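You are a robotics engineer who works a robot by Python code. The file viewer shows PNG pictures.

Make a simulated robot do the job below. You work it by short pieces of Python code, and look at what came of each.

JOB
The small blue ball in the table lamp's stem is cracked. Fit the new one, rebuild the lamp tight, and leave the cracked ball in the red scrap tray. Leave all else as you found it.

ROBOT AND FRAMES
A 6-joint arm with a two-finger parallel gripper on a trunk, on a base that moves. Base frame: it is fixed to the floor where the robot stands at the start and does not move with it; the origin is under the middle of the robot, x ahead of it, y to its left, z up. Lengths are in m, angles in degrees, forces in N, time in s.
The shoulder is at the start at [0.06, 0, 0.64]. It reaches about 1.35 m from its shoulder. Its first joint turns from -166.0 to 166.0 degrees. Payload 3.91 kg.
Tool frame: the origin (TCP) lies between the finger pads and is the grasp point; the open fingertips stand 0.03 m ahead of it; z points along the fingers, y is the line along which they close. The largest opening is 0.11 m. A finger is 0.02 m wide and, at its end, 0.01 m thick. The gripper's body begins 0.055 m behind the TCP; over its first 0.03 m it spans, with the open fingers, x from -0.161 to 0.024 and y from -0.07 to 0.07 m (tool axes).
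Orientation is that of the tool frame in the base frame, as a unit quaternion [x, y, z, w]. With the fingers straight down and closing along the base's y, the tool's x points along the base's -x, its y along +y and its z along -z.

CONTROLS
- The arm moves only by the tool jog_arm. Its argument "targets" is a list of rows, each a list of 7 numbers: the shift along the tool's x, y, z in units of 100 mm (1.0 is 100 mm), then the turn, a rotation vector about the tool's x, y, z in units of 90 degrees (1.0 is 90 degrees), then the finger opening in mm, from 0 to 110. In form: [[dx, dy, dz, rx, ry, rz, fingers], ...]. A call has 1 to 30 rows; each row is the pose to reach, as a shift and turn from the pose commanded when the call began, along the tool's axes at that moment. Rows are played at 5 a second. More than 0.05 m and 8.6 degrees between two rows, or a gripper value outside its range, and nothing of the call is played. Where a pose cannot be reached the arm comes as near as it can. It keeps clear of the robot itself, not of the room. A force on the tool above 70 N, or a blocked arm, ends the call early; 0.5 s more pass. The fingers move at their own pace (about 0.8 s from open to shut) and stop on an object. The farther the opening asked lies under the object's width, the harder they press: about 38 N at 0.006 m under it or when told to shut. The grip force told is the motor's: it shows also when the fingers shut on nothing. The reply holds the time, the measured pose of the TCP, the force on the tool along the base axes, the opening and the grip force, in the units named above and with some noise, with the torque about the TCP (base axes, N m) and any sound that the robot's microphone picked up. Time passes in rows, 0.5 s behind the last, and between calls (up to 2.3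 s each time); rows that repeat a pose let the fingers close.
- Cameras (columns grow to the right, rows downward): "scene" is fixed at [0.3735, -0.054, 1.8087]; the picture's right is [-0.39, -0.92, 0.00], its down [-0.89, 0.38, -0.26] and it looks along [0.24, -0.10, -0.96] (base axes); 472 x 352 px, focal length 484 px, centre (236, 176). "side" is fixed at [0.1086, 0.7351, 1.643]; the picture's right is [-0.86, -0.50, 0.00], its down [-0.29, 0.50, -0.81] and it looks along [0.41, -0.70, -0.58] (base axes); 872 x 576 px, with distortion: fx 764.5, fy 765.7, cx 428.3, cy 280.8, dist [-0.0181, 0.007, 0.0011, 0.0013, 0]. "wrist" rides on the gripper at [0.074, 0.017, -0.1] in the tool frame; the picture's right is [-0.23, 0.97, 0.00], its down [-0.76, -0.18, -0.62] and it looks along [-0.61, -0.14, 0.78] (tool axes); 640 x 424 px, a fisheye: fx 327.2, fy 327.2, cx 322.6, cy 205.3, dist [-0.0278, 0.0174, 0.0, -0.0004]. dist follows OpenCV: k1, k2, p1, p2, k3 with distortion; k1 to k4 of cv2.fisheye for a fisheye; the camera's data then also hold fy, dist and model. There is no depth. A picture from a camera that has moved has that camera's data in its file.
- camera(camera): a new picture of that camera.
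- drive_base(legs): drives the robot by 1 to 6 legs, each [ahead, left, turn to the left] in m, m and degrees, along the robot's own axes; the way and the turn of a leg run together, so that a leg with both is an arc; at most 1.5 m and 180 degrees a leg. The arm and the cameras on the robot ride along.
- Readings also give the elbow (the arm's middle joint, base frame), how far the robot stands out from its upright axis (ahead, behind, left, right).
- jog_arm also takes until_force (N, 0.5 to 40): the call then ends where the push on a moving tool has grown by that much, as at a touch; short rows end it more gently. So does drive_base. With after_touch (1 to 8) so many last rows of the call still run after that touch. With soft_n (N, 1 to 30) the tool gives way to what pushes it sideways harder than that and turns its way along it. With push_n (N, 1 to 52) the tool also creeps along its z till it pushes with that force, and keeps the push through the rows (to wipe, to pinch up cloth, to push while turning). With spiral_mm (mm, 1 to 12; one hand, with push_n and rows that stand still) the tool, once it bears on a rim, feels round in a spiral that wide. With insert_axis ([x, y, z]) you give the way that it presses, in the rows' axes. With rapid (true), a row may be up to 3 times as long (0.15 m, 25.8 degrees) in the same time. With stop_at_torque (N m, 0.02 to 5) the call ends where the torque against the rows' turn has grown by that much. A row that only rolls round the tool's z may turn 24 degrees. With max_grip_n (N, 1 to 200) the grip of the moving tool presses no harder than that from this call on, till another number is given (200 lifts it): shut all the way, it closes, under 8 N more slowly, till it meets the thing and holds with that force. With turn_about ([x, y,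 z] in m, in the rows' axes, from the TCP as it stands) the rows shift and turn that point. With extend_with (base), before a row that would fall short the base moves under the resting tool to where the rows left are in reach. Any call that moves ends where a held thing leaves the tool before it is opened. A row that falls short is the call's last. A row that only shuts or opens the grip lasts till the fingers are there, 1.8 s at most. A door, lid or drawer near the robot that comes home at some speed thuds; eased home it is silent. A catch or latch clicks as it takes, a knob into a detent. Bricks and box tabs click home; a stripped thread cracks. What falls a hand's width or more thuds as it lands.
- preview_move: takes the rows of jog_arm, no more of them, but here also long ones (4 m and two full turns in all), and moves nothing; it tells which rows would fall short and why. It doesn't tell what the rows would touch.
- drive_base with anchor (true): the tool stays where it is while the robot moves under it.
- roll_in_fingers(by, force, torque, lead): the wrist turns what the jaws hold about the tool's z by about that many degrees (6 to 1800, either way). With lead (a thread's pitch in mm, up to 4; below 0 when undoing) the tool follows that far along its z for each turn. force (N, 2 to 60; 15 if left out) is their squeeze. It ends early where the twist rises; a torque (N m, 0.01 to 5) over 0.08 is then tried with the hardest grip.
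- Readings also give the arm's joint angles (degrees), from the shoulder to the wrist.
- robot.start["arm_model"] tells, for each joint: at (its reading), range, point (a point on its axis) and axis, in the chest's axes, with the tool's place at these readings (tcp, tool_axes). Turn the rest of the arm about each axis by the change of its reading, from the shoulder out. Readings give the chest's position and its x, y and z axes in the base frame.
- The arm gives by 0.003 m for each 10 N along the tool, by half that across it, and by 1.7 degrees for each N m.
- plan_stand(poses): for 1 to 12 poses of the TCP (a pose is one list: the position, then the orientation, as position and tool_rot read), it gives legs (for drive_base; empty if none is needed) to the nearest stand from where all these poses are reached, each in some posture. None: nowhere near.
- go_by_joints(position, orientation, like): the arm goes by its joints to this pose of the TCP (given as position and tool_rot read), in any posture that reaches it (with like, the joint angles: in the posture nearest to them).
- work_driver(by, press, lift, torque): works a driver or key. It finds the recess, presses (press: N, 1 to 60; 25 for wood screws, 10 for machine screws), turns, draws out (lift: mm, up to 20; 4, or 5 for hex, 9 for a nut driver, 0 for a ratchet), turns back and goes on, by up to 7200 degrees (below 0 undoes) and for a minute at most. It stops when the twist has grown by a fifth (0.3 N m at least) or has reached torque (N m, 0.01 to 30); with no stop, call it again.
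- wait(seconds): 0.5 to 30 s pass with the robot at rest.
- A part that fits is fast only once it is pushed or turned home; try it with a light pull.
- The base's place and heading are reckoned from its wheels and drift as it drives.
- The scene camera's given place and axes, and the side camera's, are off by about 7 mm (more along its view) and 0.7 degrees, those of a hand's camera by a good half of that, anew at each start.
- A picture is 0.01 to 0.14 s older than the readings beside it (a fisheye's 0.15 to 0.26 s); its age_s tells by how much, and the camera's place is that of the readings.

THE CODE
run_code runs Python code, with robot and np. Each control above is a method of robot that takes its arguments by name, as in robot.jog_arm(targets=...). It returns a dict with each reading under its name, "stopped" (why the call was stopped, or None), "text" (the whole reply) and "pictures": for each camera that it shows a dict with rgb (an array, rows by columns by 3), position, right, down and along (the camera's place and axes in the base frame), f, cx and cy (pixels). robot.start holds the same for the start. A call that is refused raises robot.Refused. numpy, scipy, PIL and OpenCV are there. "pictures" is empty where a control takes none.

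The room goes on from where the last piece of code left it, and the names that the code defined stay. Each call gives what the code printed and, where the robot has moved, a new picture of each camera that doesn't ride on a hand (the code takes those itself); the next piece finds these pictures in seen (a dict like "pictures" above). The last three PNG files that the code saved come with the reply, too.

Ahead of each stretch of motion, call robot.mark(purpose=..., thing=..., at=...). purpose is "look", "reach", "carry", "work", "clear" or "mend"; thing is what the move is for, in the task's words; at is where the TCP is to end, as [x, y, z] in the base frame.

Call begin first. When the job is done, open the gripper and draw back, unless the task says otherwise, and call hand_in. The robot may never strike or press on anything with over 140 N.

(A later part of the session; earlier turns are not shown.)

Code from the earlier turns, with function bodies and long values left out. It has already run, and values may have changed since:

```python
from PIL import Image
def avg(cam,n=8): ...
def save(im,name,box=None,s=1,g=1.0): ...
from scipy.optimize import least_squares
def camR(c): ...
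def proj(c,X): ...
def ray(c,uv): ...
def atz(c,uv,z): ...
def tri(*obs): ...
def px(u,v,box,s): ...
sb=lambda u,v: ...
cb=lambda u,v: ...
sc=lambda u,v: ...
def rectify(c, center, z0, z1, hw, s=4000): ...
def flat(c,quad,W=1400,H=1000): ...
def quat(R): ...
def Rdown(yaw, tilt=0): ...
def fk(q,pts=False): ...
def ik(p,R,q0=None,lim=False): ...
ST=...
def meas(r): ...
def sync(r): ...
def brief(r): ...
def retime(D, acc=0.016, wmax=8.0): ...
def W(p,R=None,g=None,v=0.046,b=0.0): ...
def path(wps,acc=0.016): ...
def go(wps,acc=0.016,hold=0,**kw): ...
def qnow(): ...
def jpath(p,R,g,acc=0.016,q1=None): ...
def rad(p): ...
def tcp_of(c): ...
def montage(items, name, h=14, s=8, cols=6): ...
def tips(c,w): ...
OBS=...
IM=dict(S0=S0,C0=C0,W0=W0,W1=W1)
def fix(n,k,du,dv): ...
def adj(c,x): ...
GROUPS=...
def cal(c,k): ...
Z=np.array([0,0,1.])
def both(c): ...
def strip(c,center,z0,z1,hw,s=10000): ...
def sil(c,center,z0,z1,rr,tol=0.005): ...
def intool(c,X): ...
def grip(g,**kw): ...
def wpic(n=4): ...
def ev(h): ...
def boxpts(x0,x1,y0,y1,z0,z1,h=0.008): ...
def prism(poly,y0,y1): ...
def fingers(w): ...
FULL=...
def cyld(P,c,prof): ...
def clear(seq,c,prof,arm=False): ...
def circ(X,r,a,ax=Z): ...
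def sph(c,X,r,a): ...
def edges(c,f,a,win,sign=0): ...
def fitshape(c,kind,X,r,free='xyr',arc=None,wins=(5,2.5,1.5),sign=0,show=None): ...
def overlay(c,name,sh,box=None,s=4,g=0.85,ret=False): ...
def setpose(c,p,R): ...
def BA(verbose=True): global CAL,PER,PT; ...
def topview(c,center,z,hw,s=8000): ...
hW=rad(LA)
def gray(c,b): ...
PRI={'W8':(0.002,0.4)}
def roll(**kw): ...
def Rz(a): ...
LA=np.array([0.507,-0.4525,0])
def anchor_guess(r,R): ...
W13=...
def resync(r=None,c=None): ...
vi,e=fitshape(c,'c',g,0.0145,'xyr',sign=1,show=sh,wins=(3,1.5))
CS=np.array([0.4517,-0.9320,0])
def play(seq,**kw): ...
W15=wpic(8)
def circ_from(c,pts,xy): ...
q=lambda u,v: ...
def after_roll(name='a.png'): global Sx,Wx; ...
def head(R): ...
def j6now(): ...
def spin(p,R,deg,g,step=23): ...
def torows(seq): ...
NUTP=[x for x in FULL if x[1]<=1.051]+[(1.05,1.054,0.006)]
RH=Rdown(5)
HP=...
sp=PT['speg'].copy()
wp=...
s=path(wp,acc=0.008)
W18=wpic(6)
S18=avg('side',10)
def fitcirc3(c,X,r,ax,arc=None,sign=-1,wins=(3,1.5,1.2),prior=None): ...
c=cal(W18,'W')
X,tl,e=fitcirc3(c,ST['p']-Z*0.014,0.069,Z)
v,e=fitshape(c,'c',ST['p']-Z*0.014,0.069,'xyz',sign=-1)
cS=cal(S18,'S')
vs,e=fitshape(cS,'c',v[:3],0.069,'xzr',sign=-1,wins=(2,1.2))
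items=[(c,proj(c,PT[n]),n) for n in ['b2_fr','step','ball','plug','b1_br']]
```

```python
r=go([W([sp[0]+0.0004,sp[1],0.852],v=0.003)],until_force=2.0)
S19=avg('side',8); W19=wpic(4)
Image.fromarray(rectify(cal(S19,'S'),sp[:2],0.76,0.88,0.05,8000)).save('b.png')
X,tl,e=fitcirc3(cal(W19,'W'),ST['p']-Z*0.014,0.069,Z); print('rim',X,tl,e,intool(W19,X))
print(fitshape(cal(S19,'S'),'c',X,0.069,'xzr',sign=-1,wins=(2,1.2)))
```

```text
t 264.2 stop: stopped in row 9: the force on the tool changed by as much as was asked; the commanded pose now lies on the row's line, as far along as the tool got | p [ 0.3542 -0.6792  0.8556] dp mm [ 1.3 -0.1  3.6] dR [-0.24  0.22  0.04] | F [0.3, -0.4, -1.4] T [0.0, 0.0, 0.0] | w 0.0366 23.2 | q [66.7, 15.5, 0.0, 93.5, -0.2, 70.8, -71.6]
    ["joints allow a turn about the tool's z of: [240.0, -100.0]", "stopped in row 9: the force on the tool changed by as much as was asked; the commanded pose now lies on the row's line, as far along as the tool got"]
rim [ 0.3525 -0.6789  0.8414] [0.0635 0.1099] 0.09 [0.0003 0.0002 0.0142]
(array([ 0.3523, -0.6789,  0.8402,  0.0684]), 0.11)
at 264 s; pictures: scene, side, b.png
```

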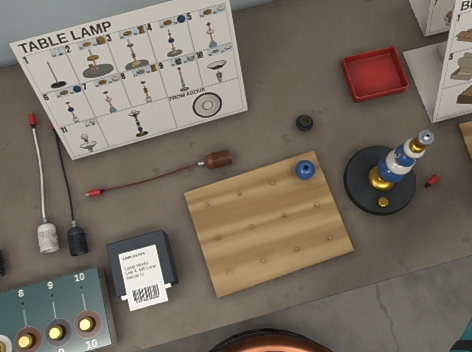

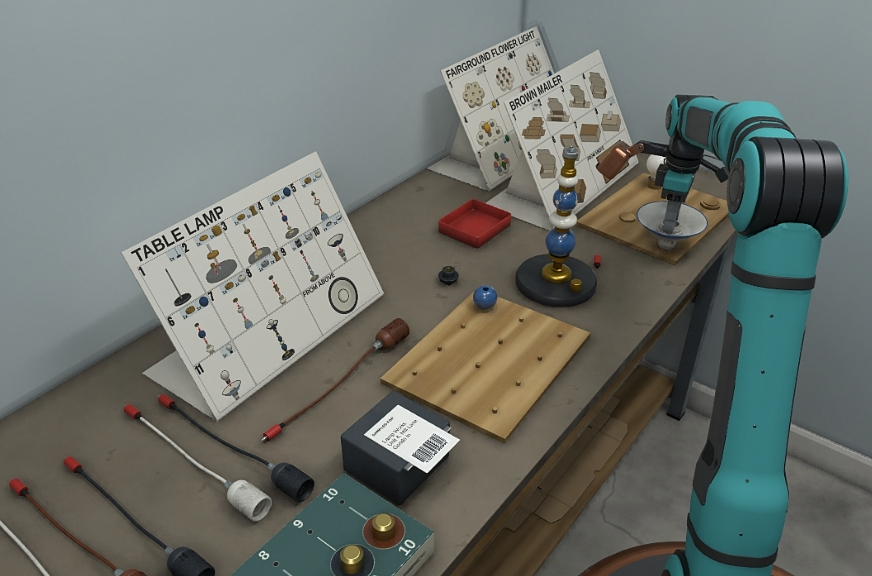

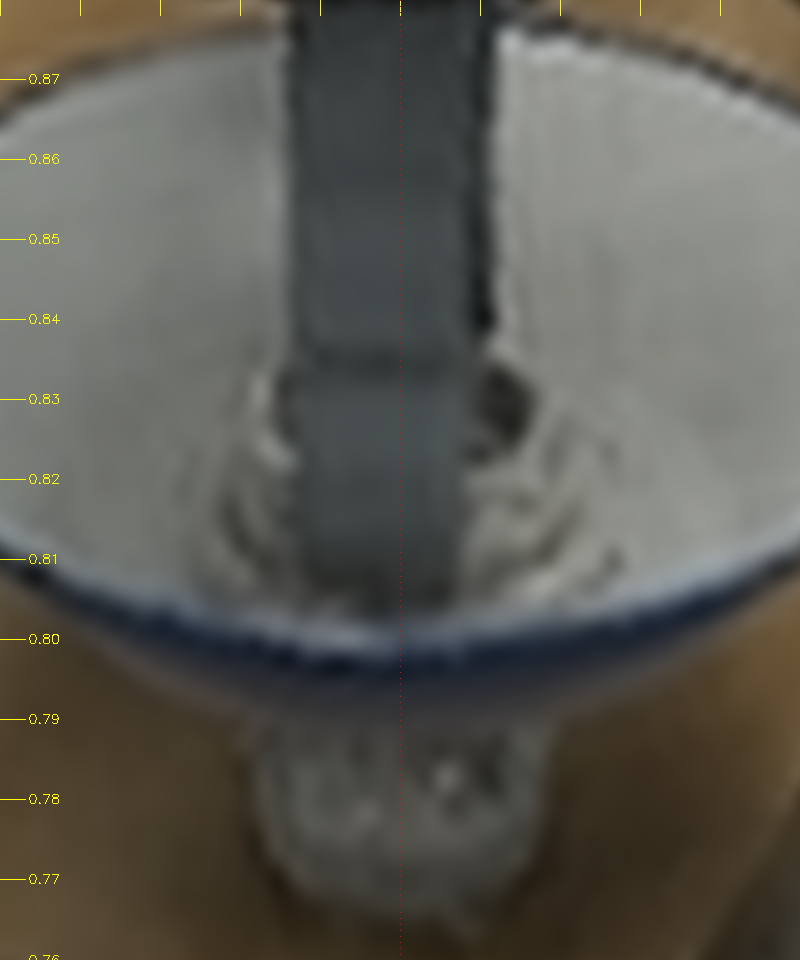

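```python
ST['p'][2]=0.8567
HEAD_ST=dict(p=ST['p'].copy(),R=ST['R'].copy())
robot.mark(purpose='clear',thing='lamp socket with shade',at=(ST['p']+Z*0.05).tolist())
r=play([(ST['p'],ST['R'],50)]*3)
W20=wpic(4)
X,tl,e=fitcirc3(cal(W20,'W'),ST['p']-Z*0.014,0.069,Z); print('rim',X,tl,e,intool(W20,X))
RN=Rdown(hW-140)
wp=[W(ST['p']+Z*0.07,b=0.03,v=0.035),W([0.40,-0.60,1.10],Rdown(-75),g=44,b=0.08),W(LA+Z*1.135,Rdown(hW-130),b=0.025),W(LA+Z*1.10,RN,v=0.025)]
s=path(wp); print(len(s)); print(clear(s,LA,NUTP,True)); print(clear(s,sp,[(0.81,0.843,0.071)])[:1]); print(clear(s,CS,[(0.77,0.862,0.027)])[:1]); print(robot.preview_move(targets=torows(s))['text'])
```

```text
t 265.1 stop: None | p [ 0.3544 -0.6792  0.8556] dp mm [ 1.5 -0.1 -1.1] dR [-0.13  0.34  0.04] | F [-0.1, 0.0, -0.1] T [0.0, 0.0, 0.01] | w 0.0503 0.1 | q [66.6, 15.5, 0.0, 93.5, -0.2, 70.8, -71.5]
    ['mean force: [-0.25, -0.09, -0.36]', "joints allow a turn about the tool's z of: [240.0, -100.0]"]
rim [ 0.3519 -0.6788  0.8424] [-0.3603  0.085 ] 0.1 [0.0009 0.0004 0.0143]
32
[[152 155 160 169 170 164 155 147 142 134 128 126 125 126 128 131 135 137 137 134 132 129 128 128 130 132 132 130 126 118 106 101]
 [169 177 189 197 195 189 183 175 169 161 151 142 133 126 119 113 105  98  91  83  74  62  53  48  46  47  47  46  43  36  25  20]
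 [148 171 199 220 232 244 260 277 295 312 327 341 353 363 372 379 386 391 395 398 401 404 406 409 412 414 414 412 408 400 388 383]
 [164 170 177 181 183 184 186 190 194 199 205 209 213 215 217 219 220 220 220 219 219 218 218 219 220 221 221 220 216 208 197 192]]
[[ 77 100 128 149 161 173 189 206 224 241 256 270 282 292 301 308 315 320 324 327 330 333 335 339 345 350 353 355 355 351 343 338]]
[[180 189 203 218 228 239 246 253 263 274 287 300 313 326 340 351 360 369 380 392 405 421 438 457 477 486 491 494 495 493 487 484]]
Traceback (most recent call last):
  File "code47", line 10, in <module>
    s=path(wp); print(len(s)); print(clear(s,LA,NUTP,True)); print(clear(s,sp,[(0.81,0.843,0.071)])[:1]); print(clear(s,CS,[(0.77,0.862,0.027)])[:1]); print(robot.preview_move(targets=torows(s))['text'])
                                                                                                                                                             ~~~~~~~~~~~~~~~~~~^^^^^^^^^^^^^^^^^^^
Refused: the rows must be a list of 1 to 30 entries
at 265 s; pictures: scene, side
```

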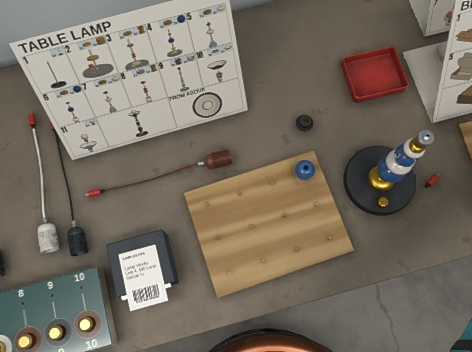

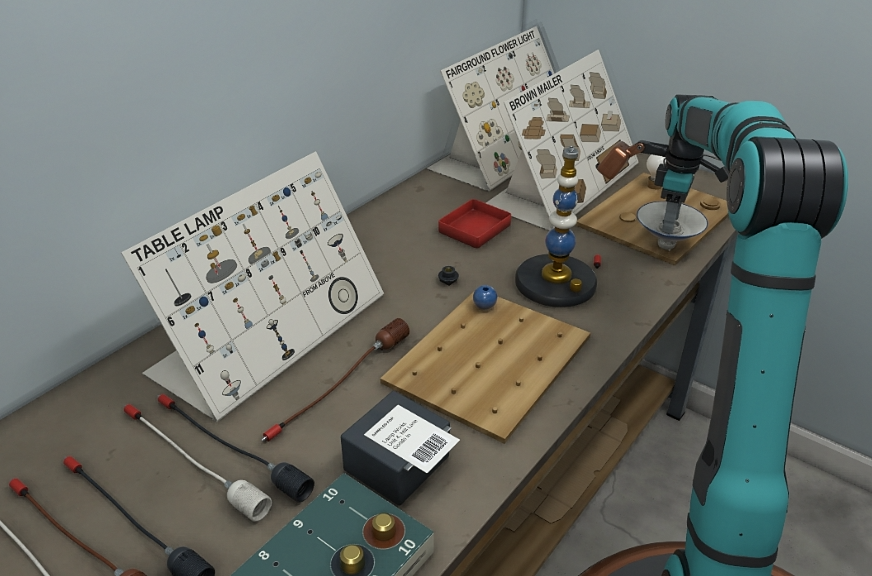

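```python
RN=Rdown(hW-85)
wp=[W(ST['p']+Z*0.07,b=0.03,v=0.035),W([0.40,-0.60,1.10],Rdown(-60),g=44,b=0.08),W(LA+Z*1.135,Rdown(hW-78),b=0.025),W(LA+Z*1.10,RN,v=0.025)]
s=path(wp); print(len(s)); print(clear(s,LA,NUTP,True).min(1)); pv=robot.preview_move(targets=torows(s))['text']; print(pv)
robot.mark(purpose='reach',thing='knurled nut',at=(LA+Z*1.067).tolist())
r=play(s+[s[-1]]*3)
W21=wpic(8); S21=avg('side',8); C21=avg('scene',8); print(W21['rep'][0]-ST['p'])
save(W21,'a.png',None,2); save(W21,'b.png',(265,40,385,180),8)
Image.fromarray(rectify(cal(S21,'S'),LA[:2],0.92,1.08,0.04,6000)).save('c.png')
```

```text
24
[101  20 148 164]
every row is in reach
t 270.6 stop: None | p [ 0.5072 -0.4536  1.0985] dp mm [ 0.2 -1.1 -1.5] dR [0.16 0.2  0.15] | F [0.3, -0.4, -0.2] T [-0.01, -0.02, -0.03] | w 0.0436 0.1 | q [45.4, 4.2, 0.0, 82.3, 0.0, 93.4, 84.9]
    ['mean force: [0.19, 0.31, -0.24]', "joints allow a turn about the tool's z of: [80.0, -250.0]"]
[ 0.0018 -0.0021 -0.0015]
at 271 s; pictures: scene, side, a.png, b.png, c.png
```

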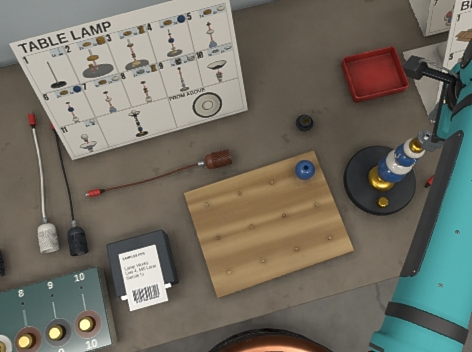

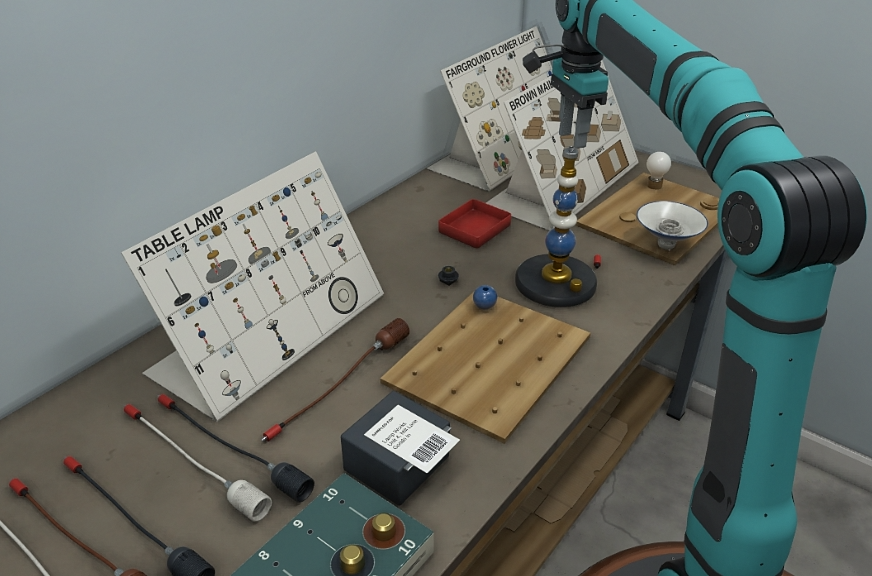

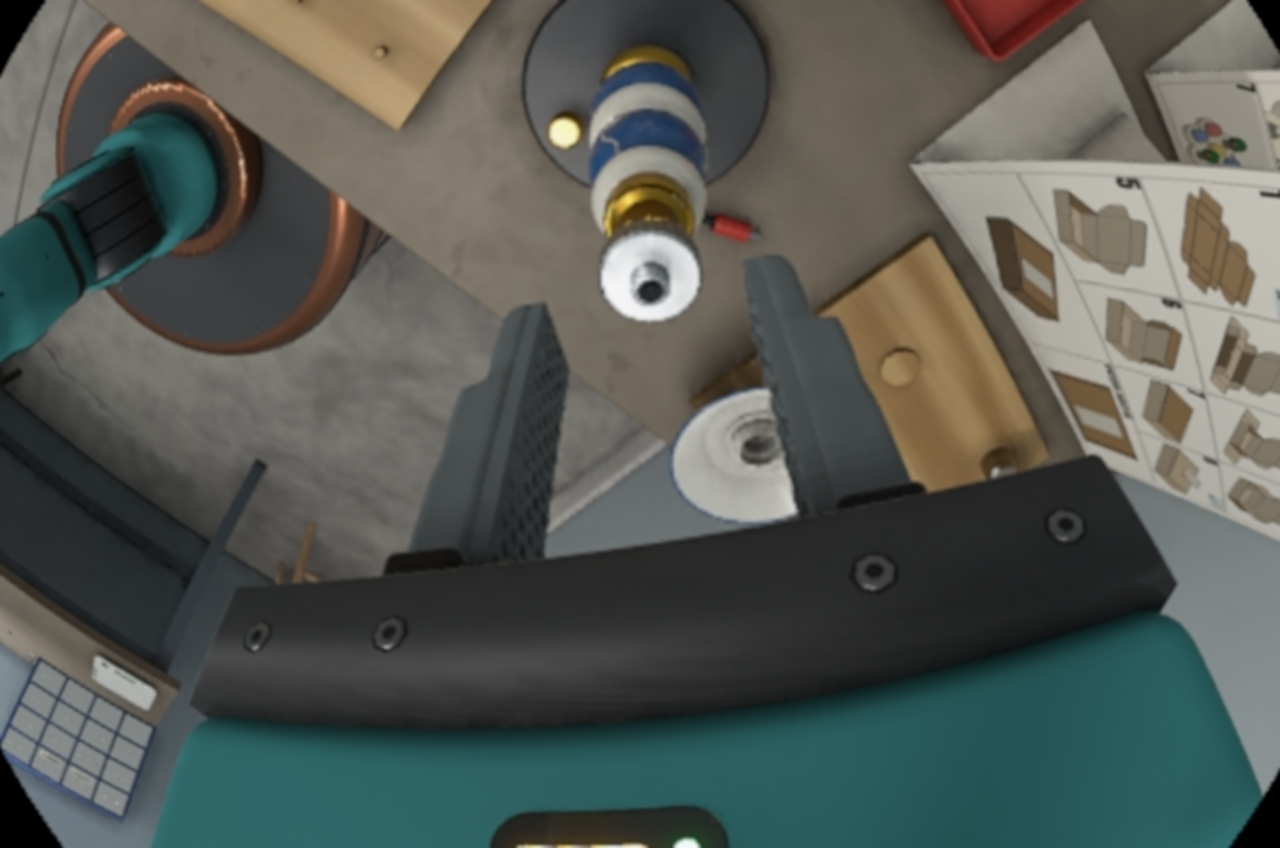

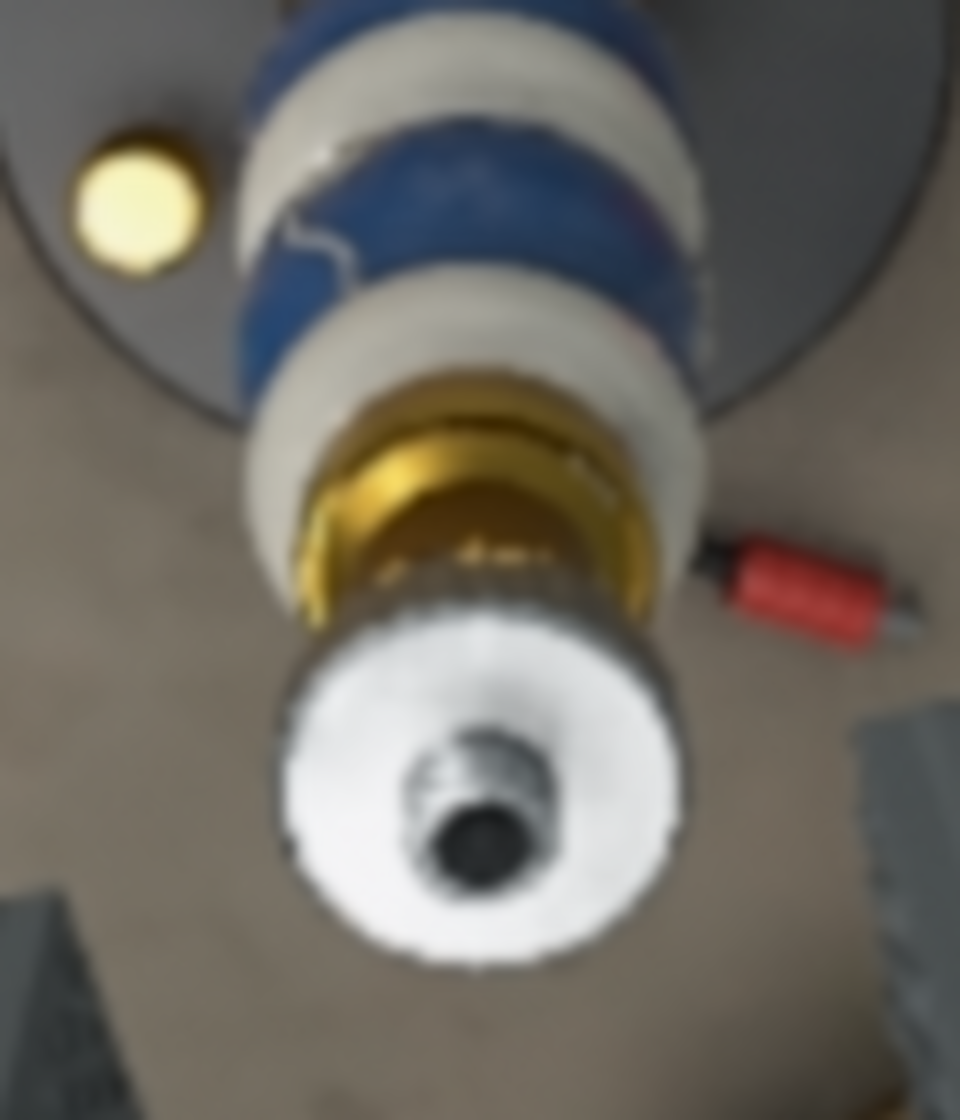

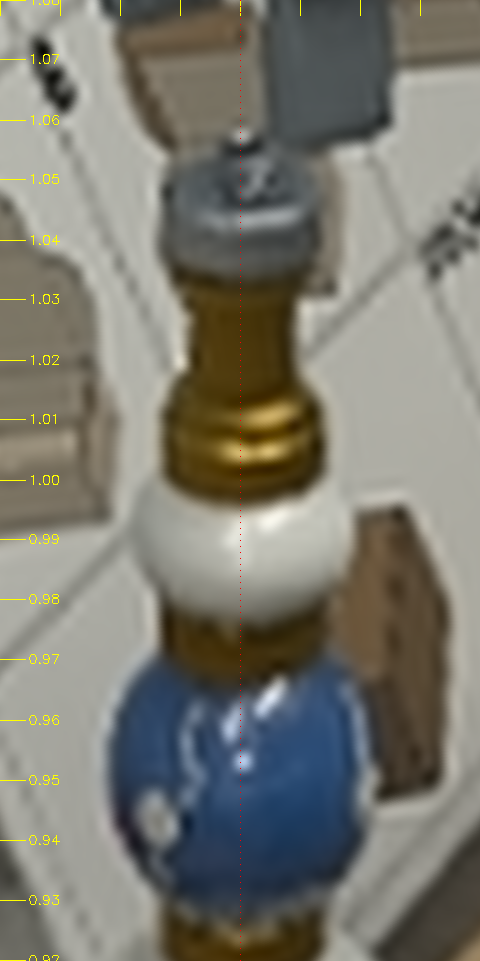

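```python
ST['p']=ST['p']+np.array([0.0007,-0.0012,-0.0012]); setpose(W21,ST['p'],ST['R'])
c=cal(W21,'W'); sh=[]
vn,e=fitshape(c,'c',atz(c,px(482,790,(265,40),8),1.0485),0.0125,'xyr',sign=-1,wins=(2.5,1.5),show=sh); print('nut',vn,e)
vh,e=fitshape(c,'c',atz(c,px(480,845,(265,40),8),1.055),0.003,'xyr',sign=1,wins=(2,1.5),show=sh); print('rod',vh,e)
vb,e=fitshape(c,'c',LA+Z*0.783,0.079,'xyr',wins=(4,2,1.5),show=sh,arc=[(120,215),(250,345)]); print('base',vb,e)
overlay(c,'a.png',sh,box=(250,0,400,180),s=6)
LN=np.r_[vn[:2],0]
RN0=Rdown(hW-155)
r=go([W(LN+Z*1.085,Rdown(hW-125),g=38,b=0.008),W(LN+Z*1.066,RN0)],hold=3)
W22=wpic(6); S22=avg('side',8); c=cal(W22,'W'); sh=[]
vn2,e=fitshape(c,'c',LN+Z*1.0485,0.0125,'xyr',sign=-1,wins=(4,2.5,1.5),show=sh); print('nut',vn2,e)
print(tri((cal(W21,'W'),proj(cal(W21,'W'),vn[:3])),(c,proj(c,vn2[:3]))))
overlay(c,'b.png',sh,box=(230,60,420,240),s=5)
Image.fromarray(rectify(cal(S22,'S'),LA[:2],0.98,1.10,0.05,8000)).save('c.png')
```

```text
nut [ 0.5072 -0.454   1.0485  0.0126] 0.13
rod [ 0.507  -0.4542  1.055   0.0031] 0.11
base [ 0.5074 -0.4555  0.783   0.0758] 0.49
t 275.9 stop: None | p [ 0.5062 -0.4523  1.0655] dp mm [-1.   1.7 -0.5] dR [ 0.11 -0.02  0.07] | F [-0.6, 0.1, -0.4] T [-0.02, 0.01, 0.02] | w 0.0376 0.0 | q [45.4, 3.8, 0.0, 86.3, -0.1, 89.8, 155.0]
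    ['mean force: [0.06, 0.21, -0.12]', "joints allow a turn about the tool's z of: [10.0, -320.0]"]
nut [ 0.5069 -0.4532  1.0485  0.0134] 0.39
(array([ 0.5076, -0.4536,  1.0497]), array([0.0001, 0.0001]))
at 276 s; pictures: scene, side, a.png, b.png, c.png
```

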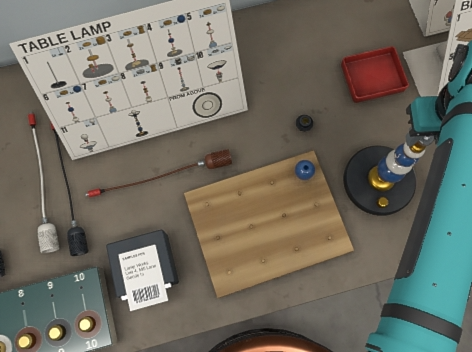

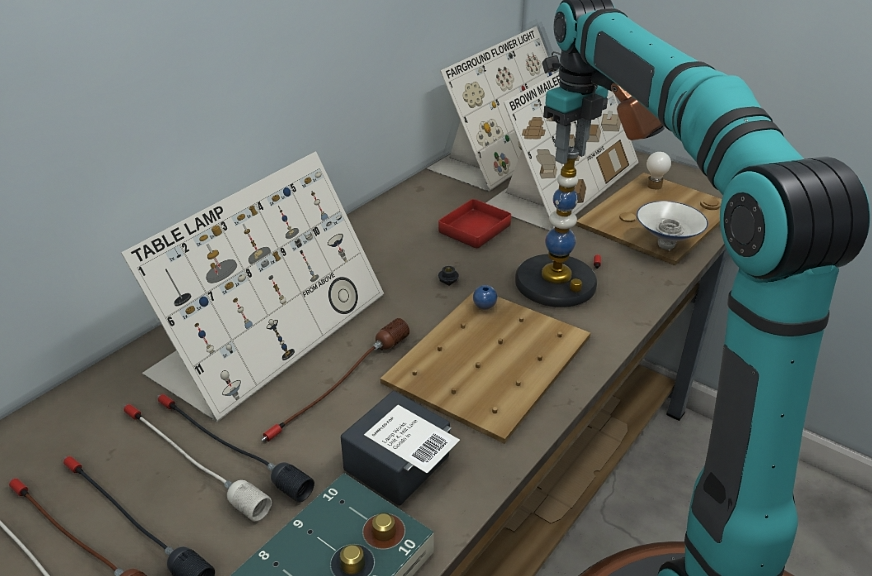

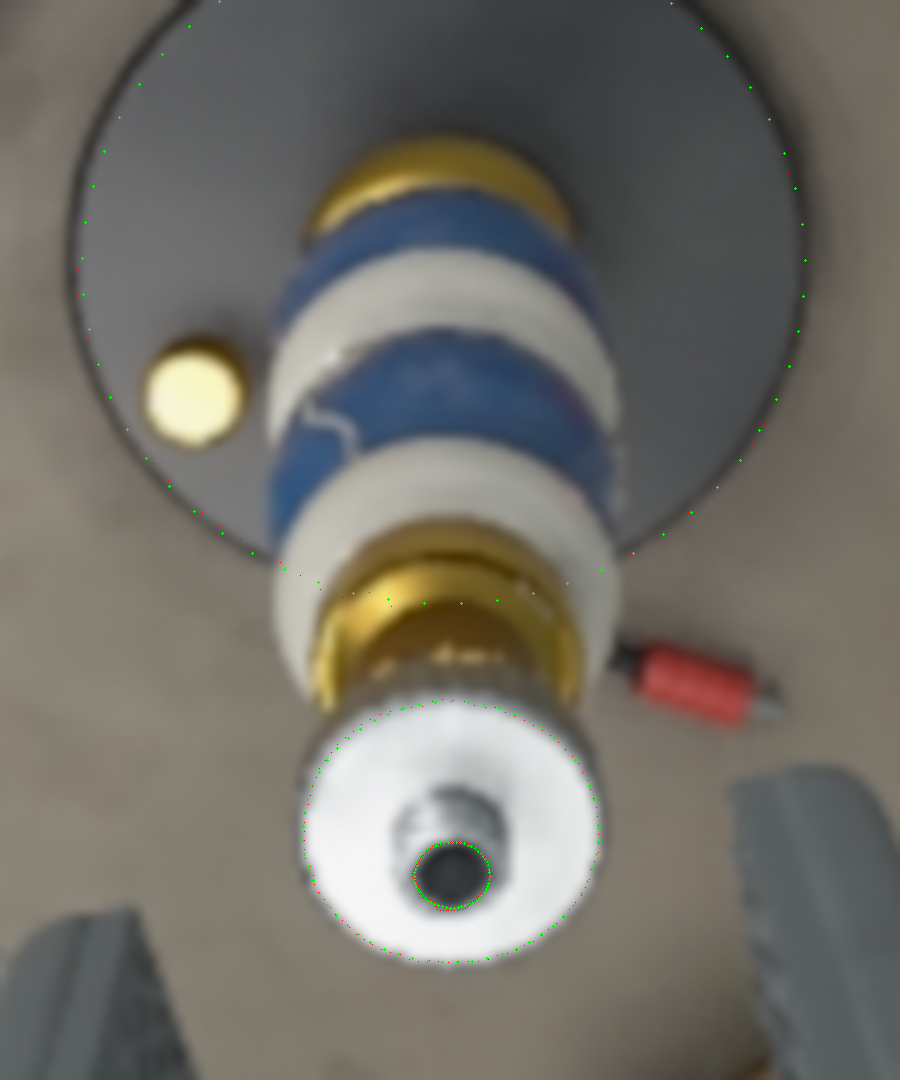

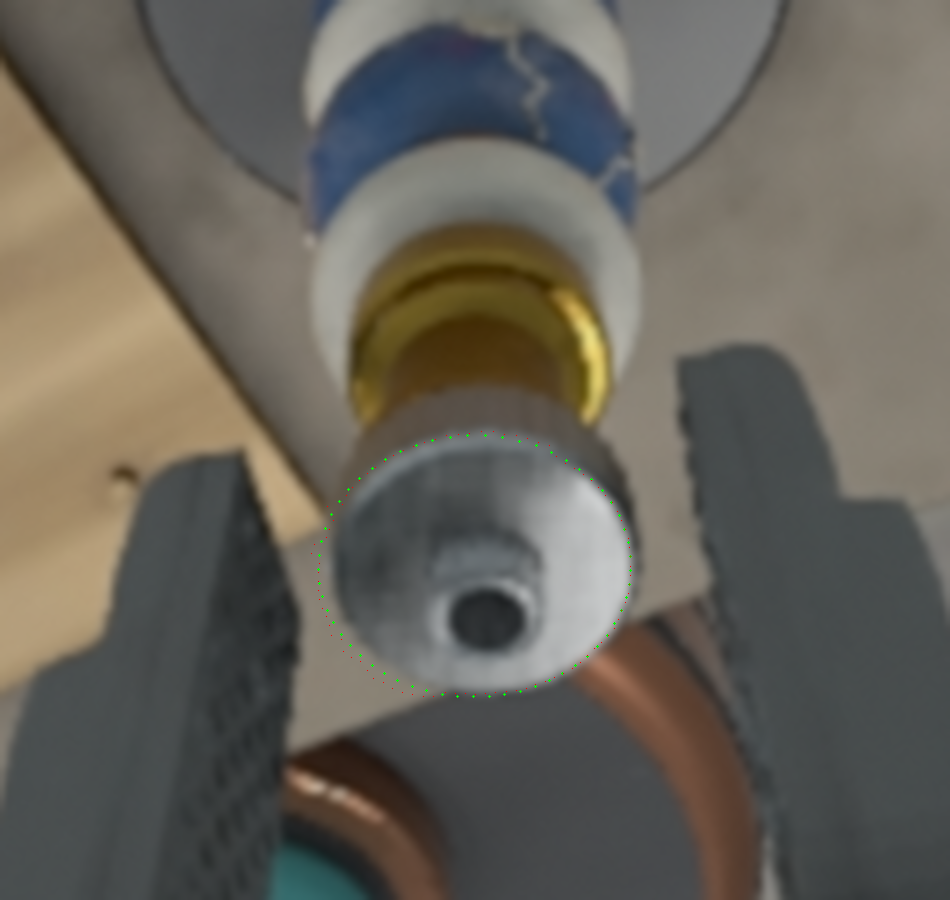

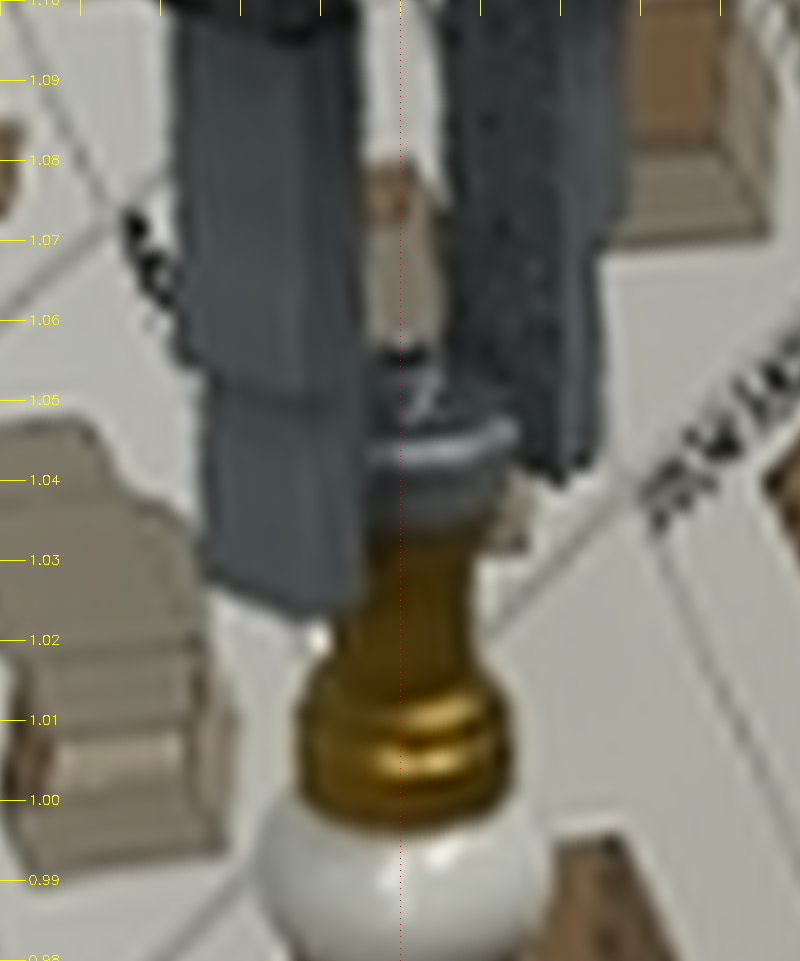

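```python
def rodhole(w,guess,show=None,wins=(5,2.5,1.5)):
    c=cal(w,'W'); v,e=fitshape(c,'c',guess,0.0031,'xyr',sign=1,wins=wins,show=show); return c,proj(c,v[:3]),v,e
c1,u1,v1,e1=rodhole(W21,vh[:3]); c2,u2,v2,e2=rodhole(W22,atz(cal(W22,'W'),px(488,618,(230,60),5),1.055))
X,e=tri((c1,u1),(c2,u2)); print(v1,e1,v2,e2,X,e,intool(W22,X))
ROD=X.copy()
pN=np.r_[ROD[:2],1.066]
if np.linalg.norm(pN-ST['p'])>0.0004: r=play([(pN,ST['R'],38),(pN,ST['R'],0)],max_grip_n=200)
else: r=grip(0,max_grip_n=200)
robot.mark(purpose='work',thing='knurled nut',at=pN.tolist())
Rb=ST['R'].copy()
for a in (-3,-8):
    r=play([(ST['p'],Rb@Rz(a),0)],stop_at_torque=0.9)
    if r['stopped']: break
```

```text
[ 0.507  -0.4542  1.055   0.0031] 0.11 [ 0.506  -0.4538  1.055   0.0032] 0.1 [ 0.507  -0.4541  1.0559] [0.0004 0.0004] [-0.0002  0.0002  0.0101]
t 276.5 stop: None | p [ 0.5059 -0.4527  1.0655] dp mm [-1.3  1.3 -0.5] dR [0.13 0.09 0.07] | F [-0.5, -3.9, -0.3] T [-0.06, -0.05, 0.02] | w 0.0252 38.2 | q [45.4, 3.8, 0.0, 86.3, -0.1, 89.8, 154.9]
    ['mean force: [-0.17, -1.42, -0.11]', "joints allow a turn about the tool's z of: [10.0, -320.0]"]
t 277.2 stop: None | p [ 0.506  -0.4527  1.0655] dp mm [-1.2  1.3 -0.5] dR [ 0.05  0.34 -0.7 ] | F [-2.0, -2.0, 0.3] T [-0.01, 0.04, -0.22] | w 0.0252 38.1 | q [45.4, 3.8, 0.0, 86.3, -0.2, 89.9, 152.7]
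    ["joints allow a turn about the tool's z of: [20.0, -320.0]"]
t 277.8 stop: None | p [ 0.5062 -0.4528  1.0656] dp mm [-1.   1.2 -0.4] dR [ 0.04  0.34 -0.5 ] | F [-2.4, -1.0, -0.3] T [-0.03, 0.04, -0.25] | w 0.0252 38.1 | q [45.4, 3.8, 0.0, 86.3, -0.2, 89.9, 147.5]
    ["joints allow a turn about the tool's z of: [20.0, -320.0]"]
at 278 s; pictures: scene, side
```

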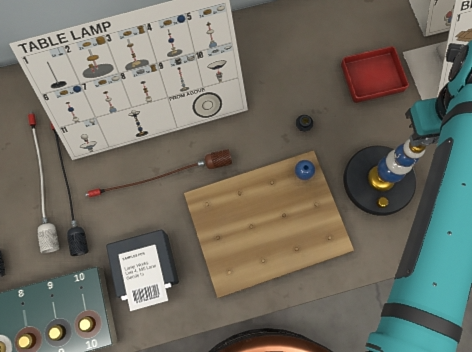

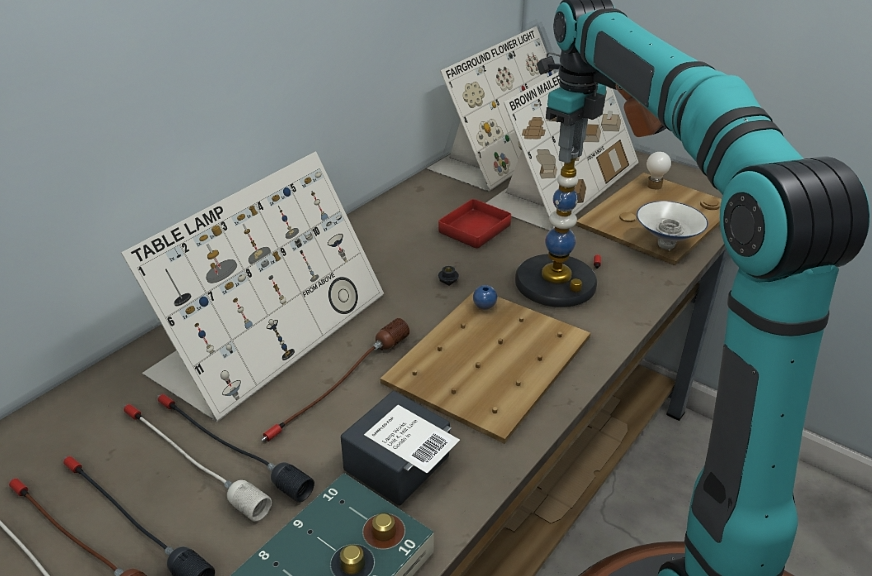

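```python
def turn(p,R,deg,g):
    n=int(np.ceil(abs(deg)/23.9)); return [(p.copy(),R@Rz(deg*(i+1)/n),g) for i in range(n)]
def quiet(seq,**kw):
    import io,contextlib
    with contextlib.redirect_stdout(io.StringIO()): r=play(seq,**kw)
    print('t',r['t'],r['stopped'],'p',r['position'],'F',r['force'],'T',r['wrist_torque'],'w',r['gripper_width'],'j6',r['joint angles'][6],[l for l in r['text'].split('\n') if 'sound' in l or 'heard' in l]); return r
r=quiet(turn(ST['p'],ST['R'],-302,0),max_grip_n=20); TURNED=310
def stroke(sign,dz,go_=36,deg=310,**kw):
    p,R=ST['p'].copy(),ST['R'].copy()
    s=[(p,R,go_)]+turn(p,R,-sign*deg,go_); R2=s[-1][1]; p2=p+Z*dz
    s+=[(p2,R2,go_),(p2,R2,0)]+turn(p2,R2,sign*deg,0)
    return quiet(s,**kw)
for i in range(3):
    if r['stopped']: break
    r=stroke(-1,0.00086+(0.0008 if i==0 else 0)); TURNED+=310
r=robot.wait(seconds=0.5); brief(r)
W23=wpic(6); sh=[]; c,u,v,e=rodhole(W23,ROD,show=sh); print(v,e)
overlay(c,'b.png',sh,box=(230,60,420,240),s=5)
S23=avg('side',8); Image.fromarray(rectify(cal(S23,'S'),LA[:2],0.98,1.10,0.05,8000)).save('c.png')
```

```text
t 281.1 None p [0.5074, -0.4538, 1.0666] F [-1.8, -0.8, 2.8] T [0.01, 0.03, -0.04] w 0.0253 j6 -155.1 []
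t 289.2 None p [0.5078, -0.4523, 1.0693] F [2.1, -2.8, 4.2] T [-0.07, -0.11, -0.04] w 0.0252 j6 -155.0 []
t 297.7 None p [0.508, -0.4528, 1.0692] F [1.3, -3.9, 0.9] T [-0.01, -0.15, -0.02] w 0.0252 j6 -155.0 []
t 305.4 None p [0.5074, -0.4524, 1.0715] F [-1.7, 1.7, 3.3] T [0.05, 0.0, -0.01] w 0.0254 j6 -155.4 []
t 305.9 stop: None | p [ 0.5074 -0.4525  1.0715] dp mm [0.2 1.5 2.1] dR [ 0.09 -0.07  0.31] | F [-0.3, 1.8, 4.4] T [0.04, 0.03, -0.01] | w 0.0254 18.5 | q [45.5, 3.9, 0.0, 85.8, 0.1, 90.2, -155.6]
    ['mean force: [-0.78, 1.92, 3.95]']
[ 0.5072 -0.454   1.0559  0.0034] 0.28
at 306 s; pictures: scene, side, b.png, c.png
```

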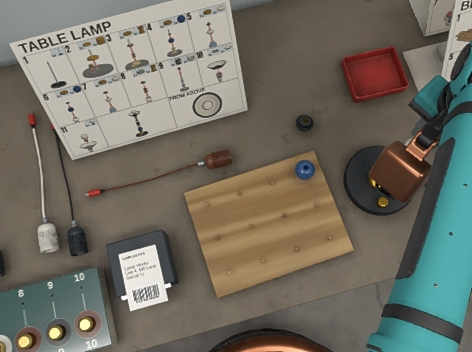

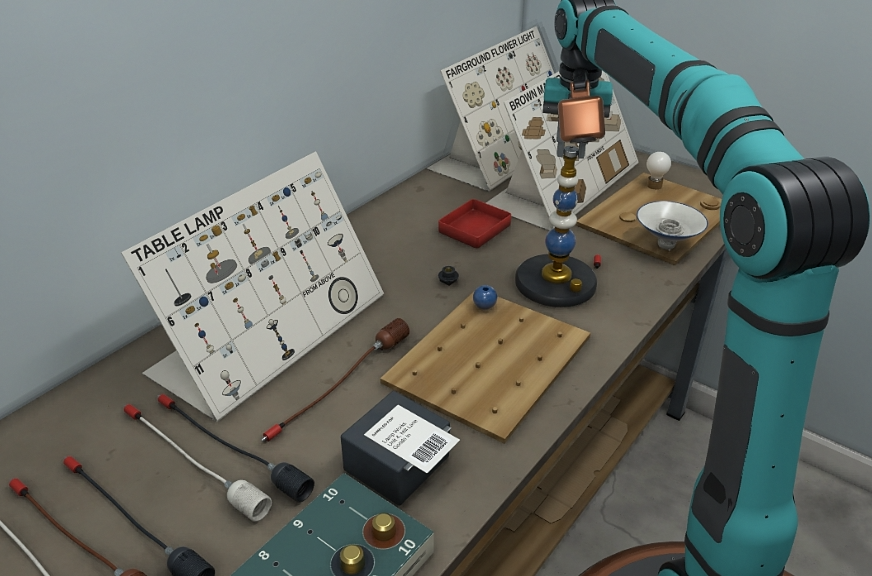

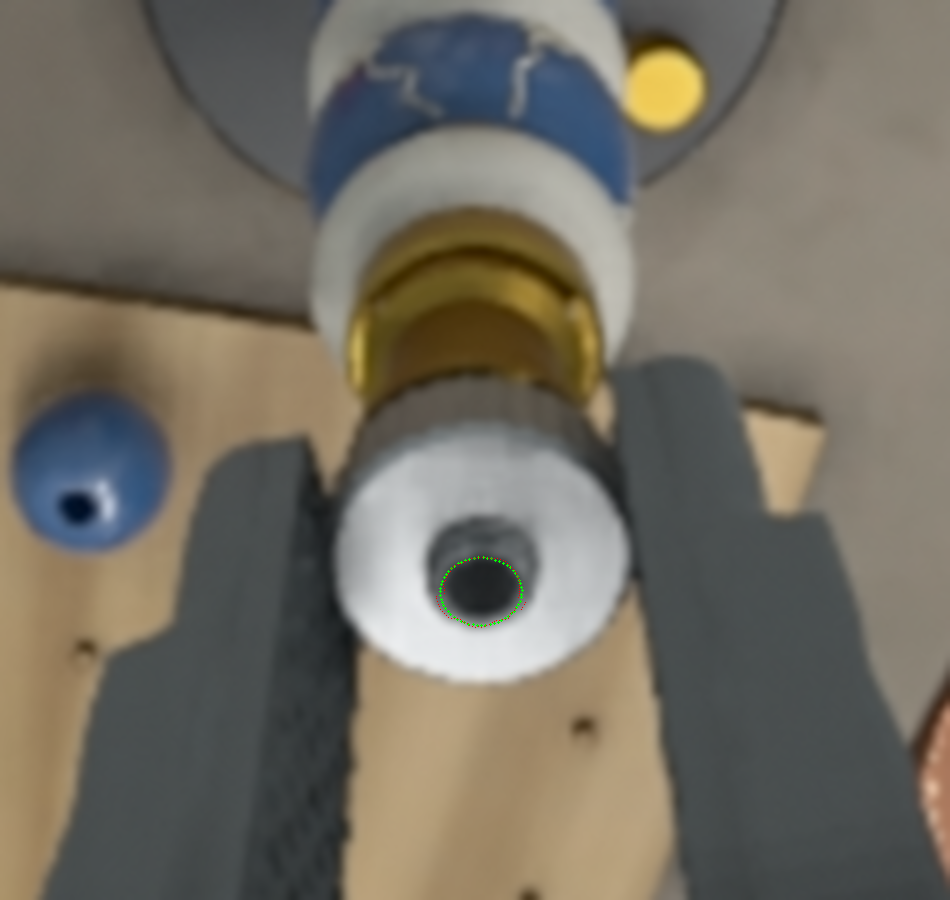

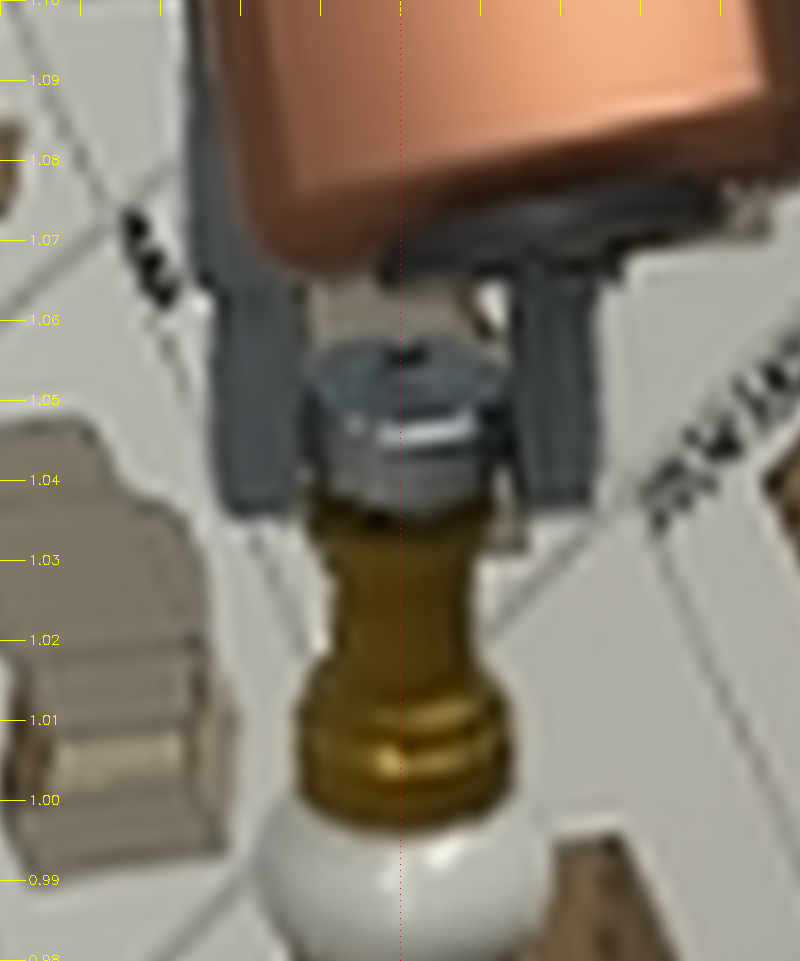

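```python
def nutdrop(w,zn,show=None):
    # height of the rod's end over the nut's top, from one wrist picture
    c=cal(w,'W'); vh,e=fitshape(c,'c',ROD,0.0031,'xyr',sign=1,wins=(6,2.5,1.5),show=show)
    vn,e2=fitshape(c,'c',np.r_[vh[:2],zn],0.0126,'xyr',wins=(4,2,1.5),show=show); u=proj(c,vn[:3])
    f=least_squares(lambda z:proj(c,np.r_[vh[:2],z])-u,[zn]); return round(float(f.x[0]),4),round(vn[3],4),e,e2
sh=[]
print(nutdrop(W21,1.0494),nutdrop(W22,1.0494),nutdrop(W23,1.0516,sh))
overlay(cal(W23,'W'),'a.png',sh,box=(270,110,380,220),s=8)
p,R=ST['p'].copy(),ST['R'].copy()
s=[(p,R,36)]+turn(p,R,310,36); R2=s[-1][1]; s+=[(p+Z*0.0005,R2,36)]
r=quiet(s); Wa=wpic(4); print(nutdrop(Wa,1.0516))
r=quiet([(ST['p'],R2,0)]+turn(ST['p'],R2,-310,0)); TURNED+=310; Wb=wpic(4); print(nutdrop(Wb,1.0524))
Image.fromarray(np.hstack([np.clip(w['rgb'][110:220,270:380],0,255).astype(np.uint8) for w in (W22,W23,Wa,Wb)])).resize((1760,440),Image.LANCZOS).save('b.png')
```

```text
(1.0488, np.float64(0.0126), 0.11, 0.14) (1.0492, np.float64(0.0125), 0.1, 0.28) (1.0516, np.float64(0.0125), 0.27, 0.2)
t 310.4 None p [0.5084, -0.4528, 1.0707] F [-0.4, 0.4, -0.7] T [-0.02, -0.03, 0.03] w 0.0365 j6 155.2 []
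(1.0517, np.float64(0.0131), 0.1, 0.29)
t 314.3 None p [0.5073, -0.4532, 1.0716] F [-0.7, -0.3, 1.9] T [-0.02, -0.03, 0.02] w 0.0251 j6 -155.1 []
(1.0531, np.float64(0.0124), 0.34, 0.18)
at 314 s; pictures: scene, side, a.png, b.png
```

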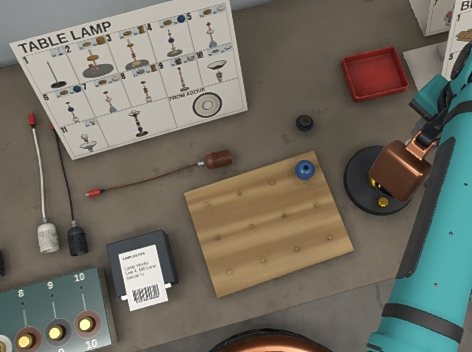

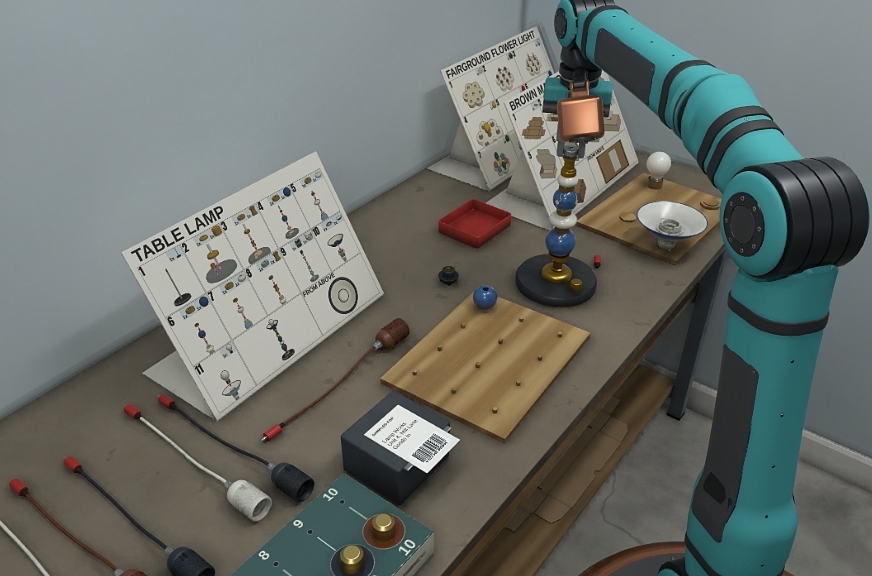

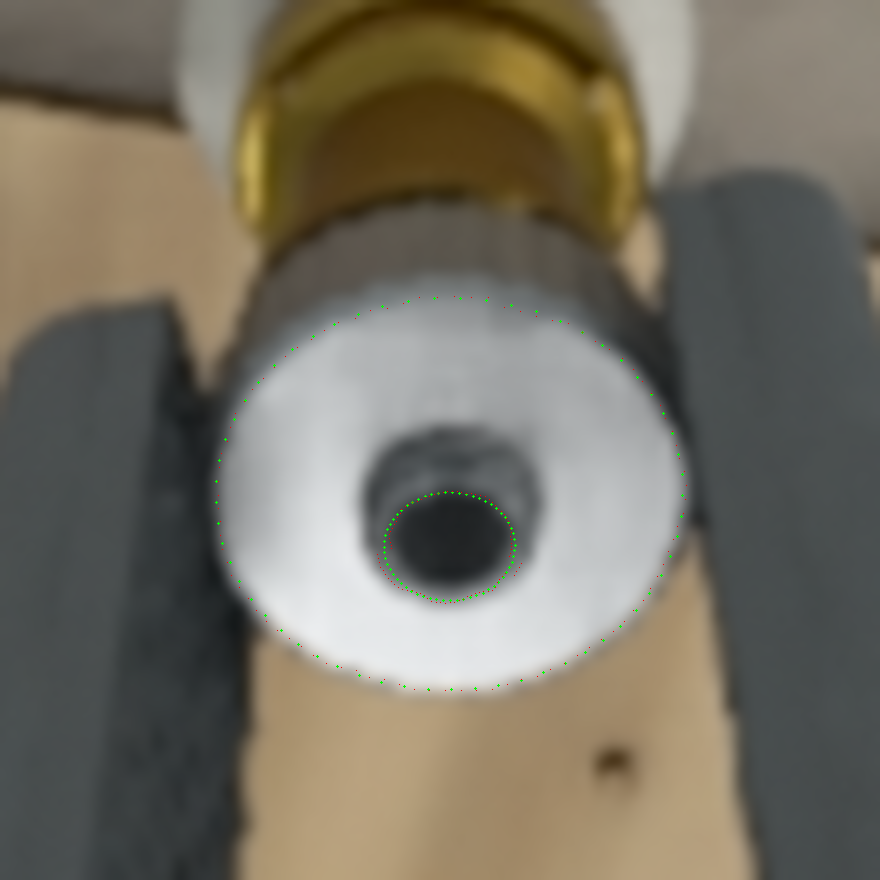

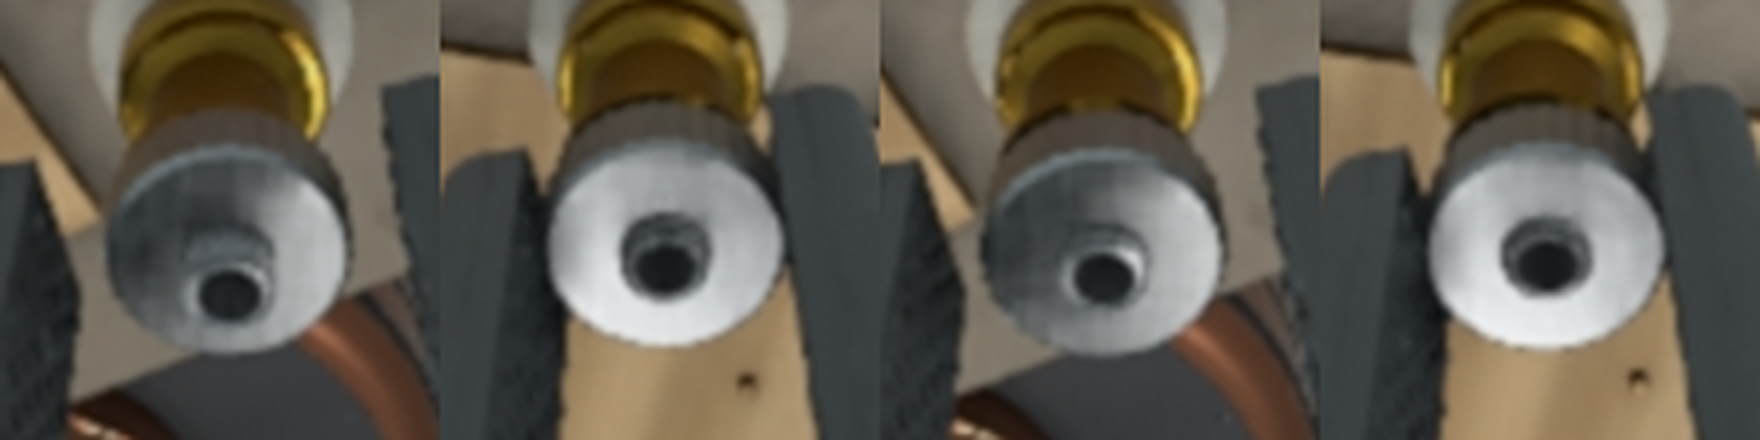

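```python
for i in range(9):
    r=stroke(-1,0.00086+0.00045); TURNED+=310
    if r['stopped']: break
Wb=wpic(6); Sb=avg('side',8); print(TURNED,ST['p'])
save(Wb,'a.png',(250,80,400,220),6); Image.fromarray(rectify(cal(Sb,'S'),LA[:2],0.98,1.10,0.05,8000)).save('c.png')
```

```text
t 322.1 None p [0.5073, -0.4531, 1.0714] F [-1.9, -2.5, 1.8] T [-0.02, 0.05, -0.02] w 0.0255 j6 -155.1 []
t 329.5 None p [0.5072, -0.4524, 1.0734] F [-1.4, -1.6, 0.5] T [-0.06, 0.08, -0.01] w 0.0255 j6 -155.3 []
t 337.2 None p [0.5074, -0.4542, 1.0737] F [1.4, -3.0, 2.1] T [-0.02, 0.0, 0.05] w 0.0251 j6 -155.3 []
t 344.6 None p [0.5065, -0.4534, 1.076] F [1.5, -6.3, 1.6] T [-0.15, -0.03, 0.05] w 0.0256 j6 -155.1 []
t 353.1 None p [0.5065, -0.4528, 1.0754] F [0.0, -0.7, 1.3] T [0.0, -0.03, 0.01] w 0.0253 j6 -155.1 []
t 360.8 None p [0.5074, -0.4534, 1.077] F [-1.3, 0.7, 0.4] T [0.01, 0.07, 0.0] w 0.0253 j6 -155.2 []
t 368.4 None p [0.5063, -0.4525, 1.0793] F [1.4, -0.3, 1.1] T [0.0, -0.08, 0.0] w 0.0254 j6 -155.2 []
t 376.1 None p [0.5076, -0.4523, 1.0798] F [1.5, -2.3, -0.8] T [-0.08, -0.03, 0.03] w 0.0251 j6 -154.9 []
t 383.5 None p [0.5074, -0.452, 1.0806] F [0.8, -2.6, -0.4] T [-0.07, 0.0, -0.01] w 0.0253 j6 -154.8 []
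4340 [ 0.5072 -0.454   1.0817]
at 384 s; pictures: scene, side, a.png, c.png
```

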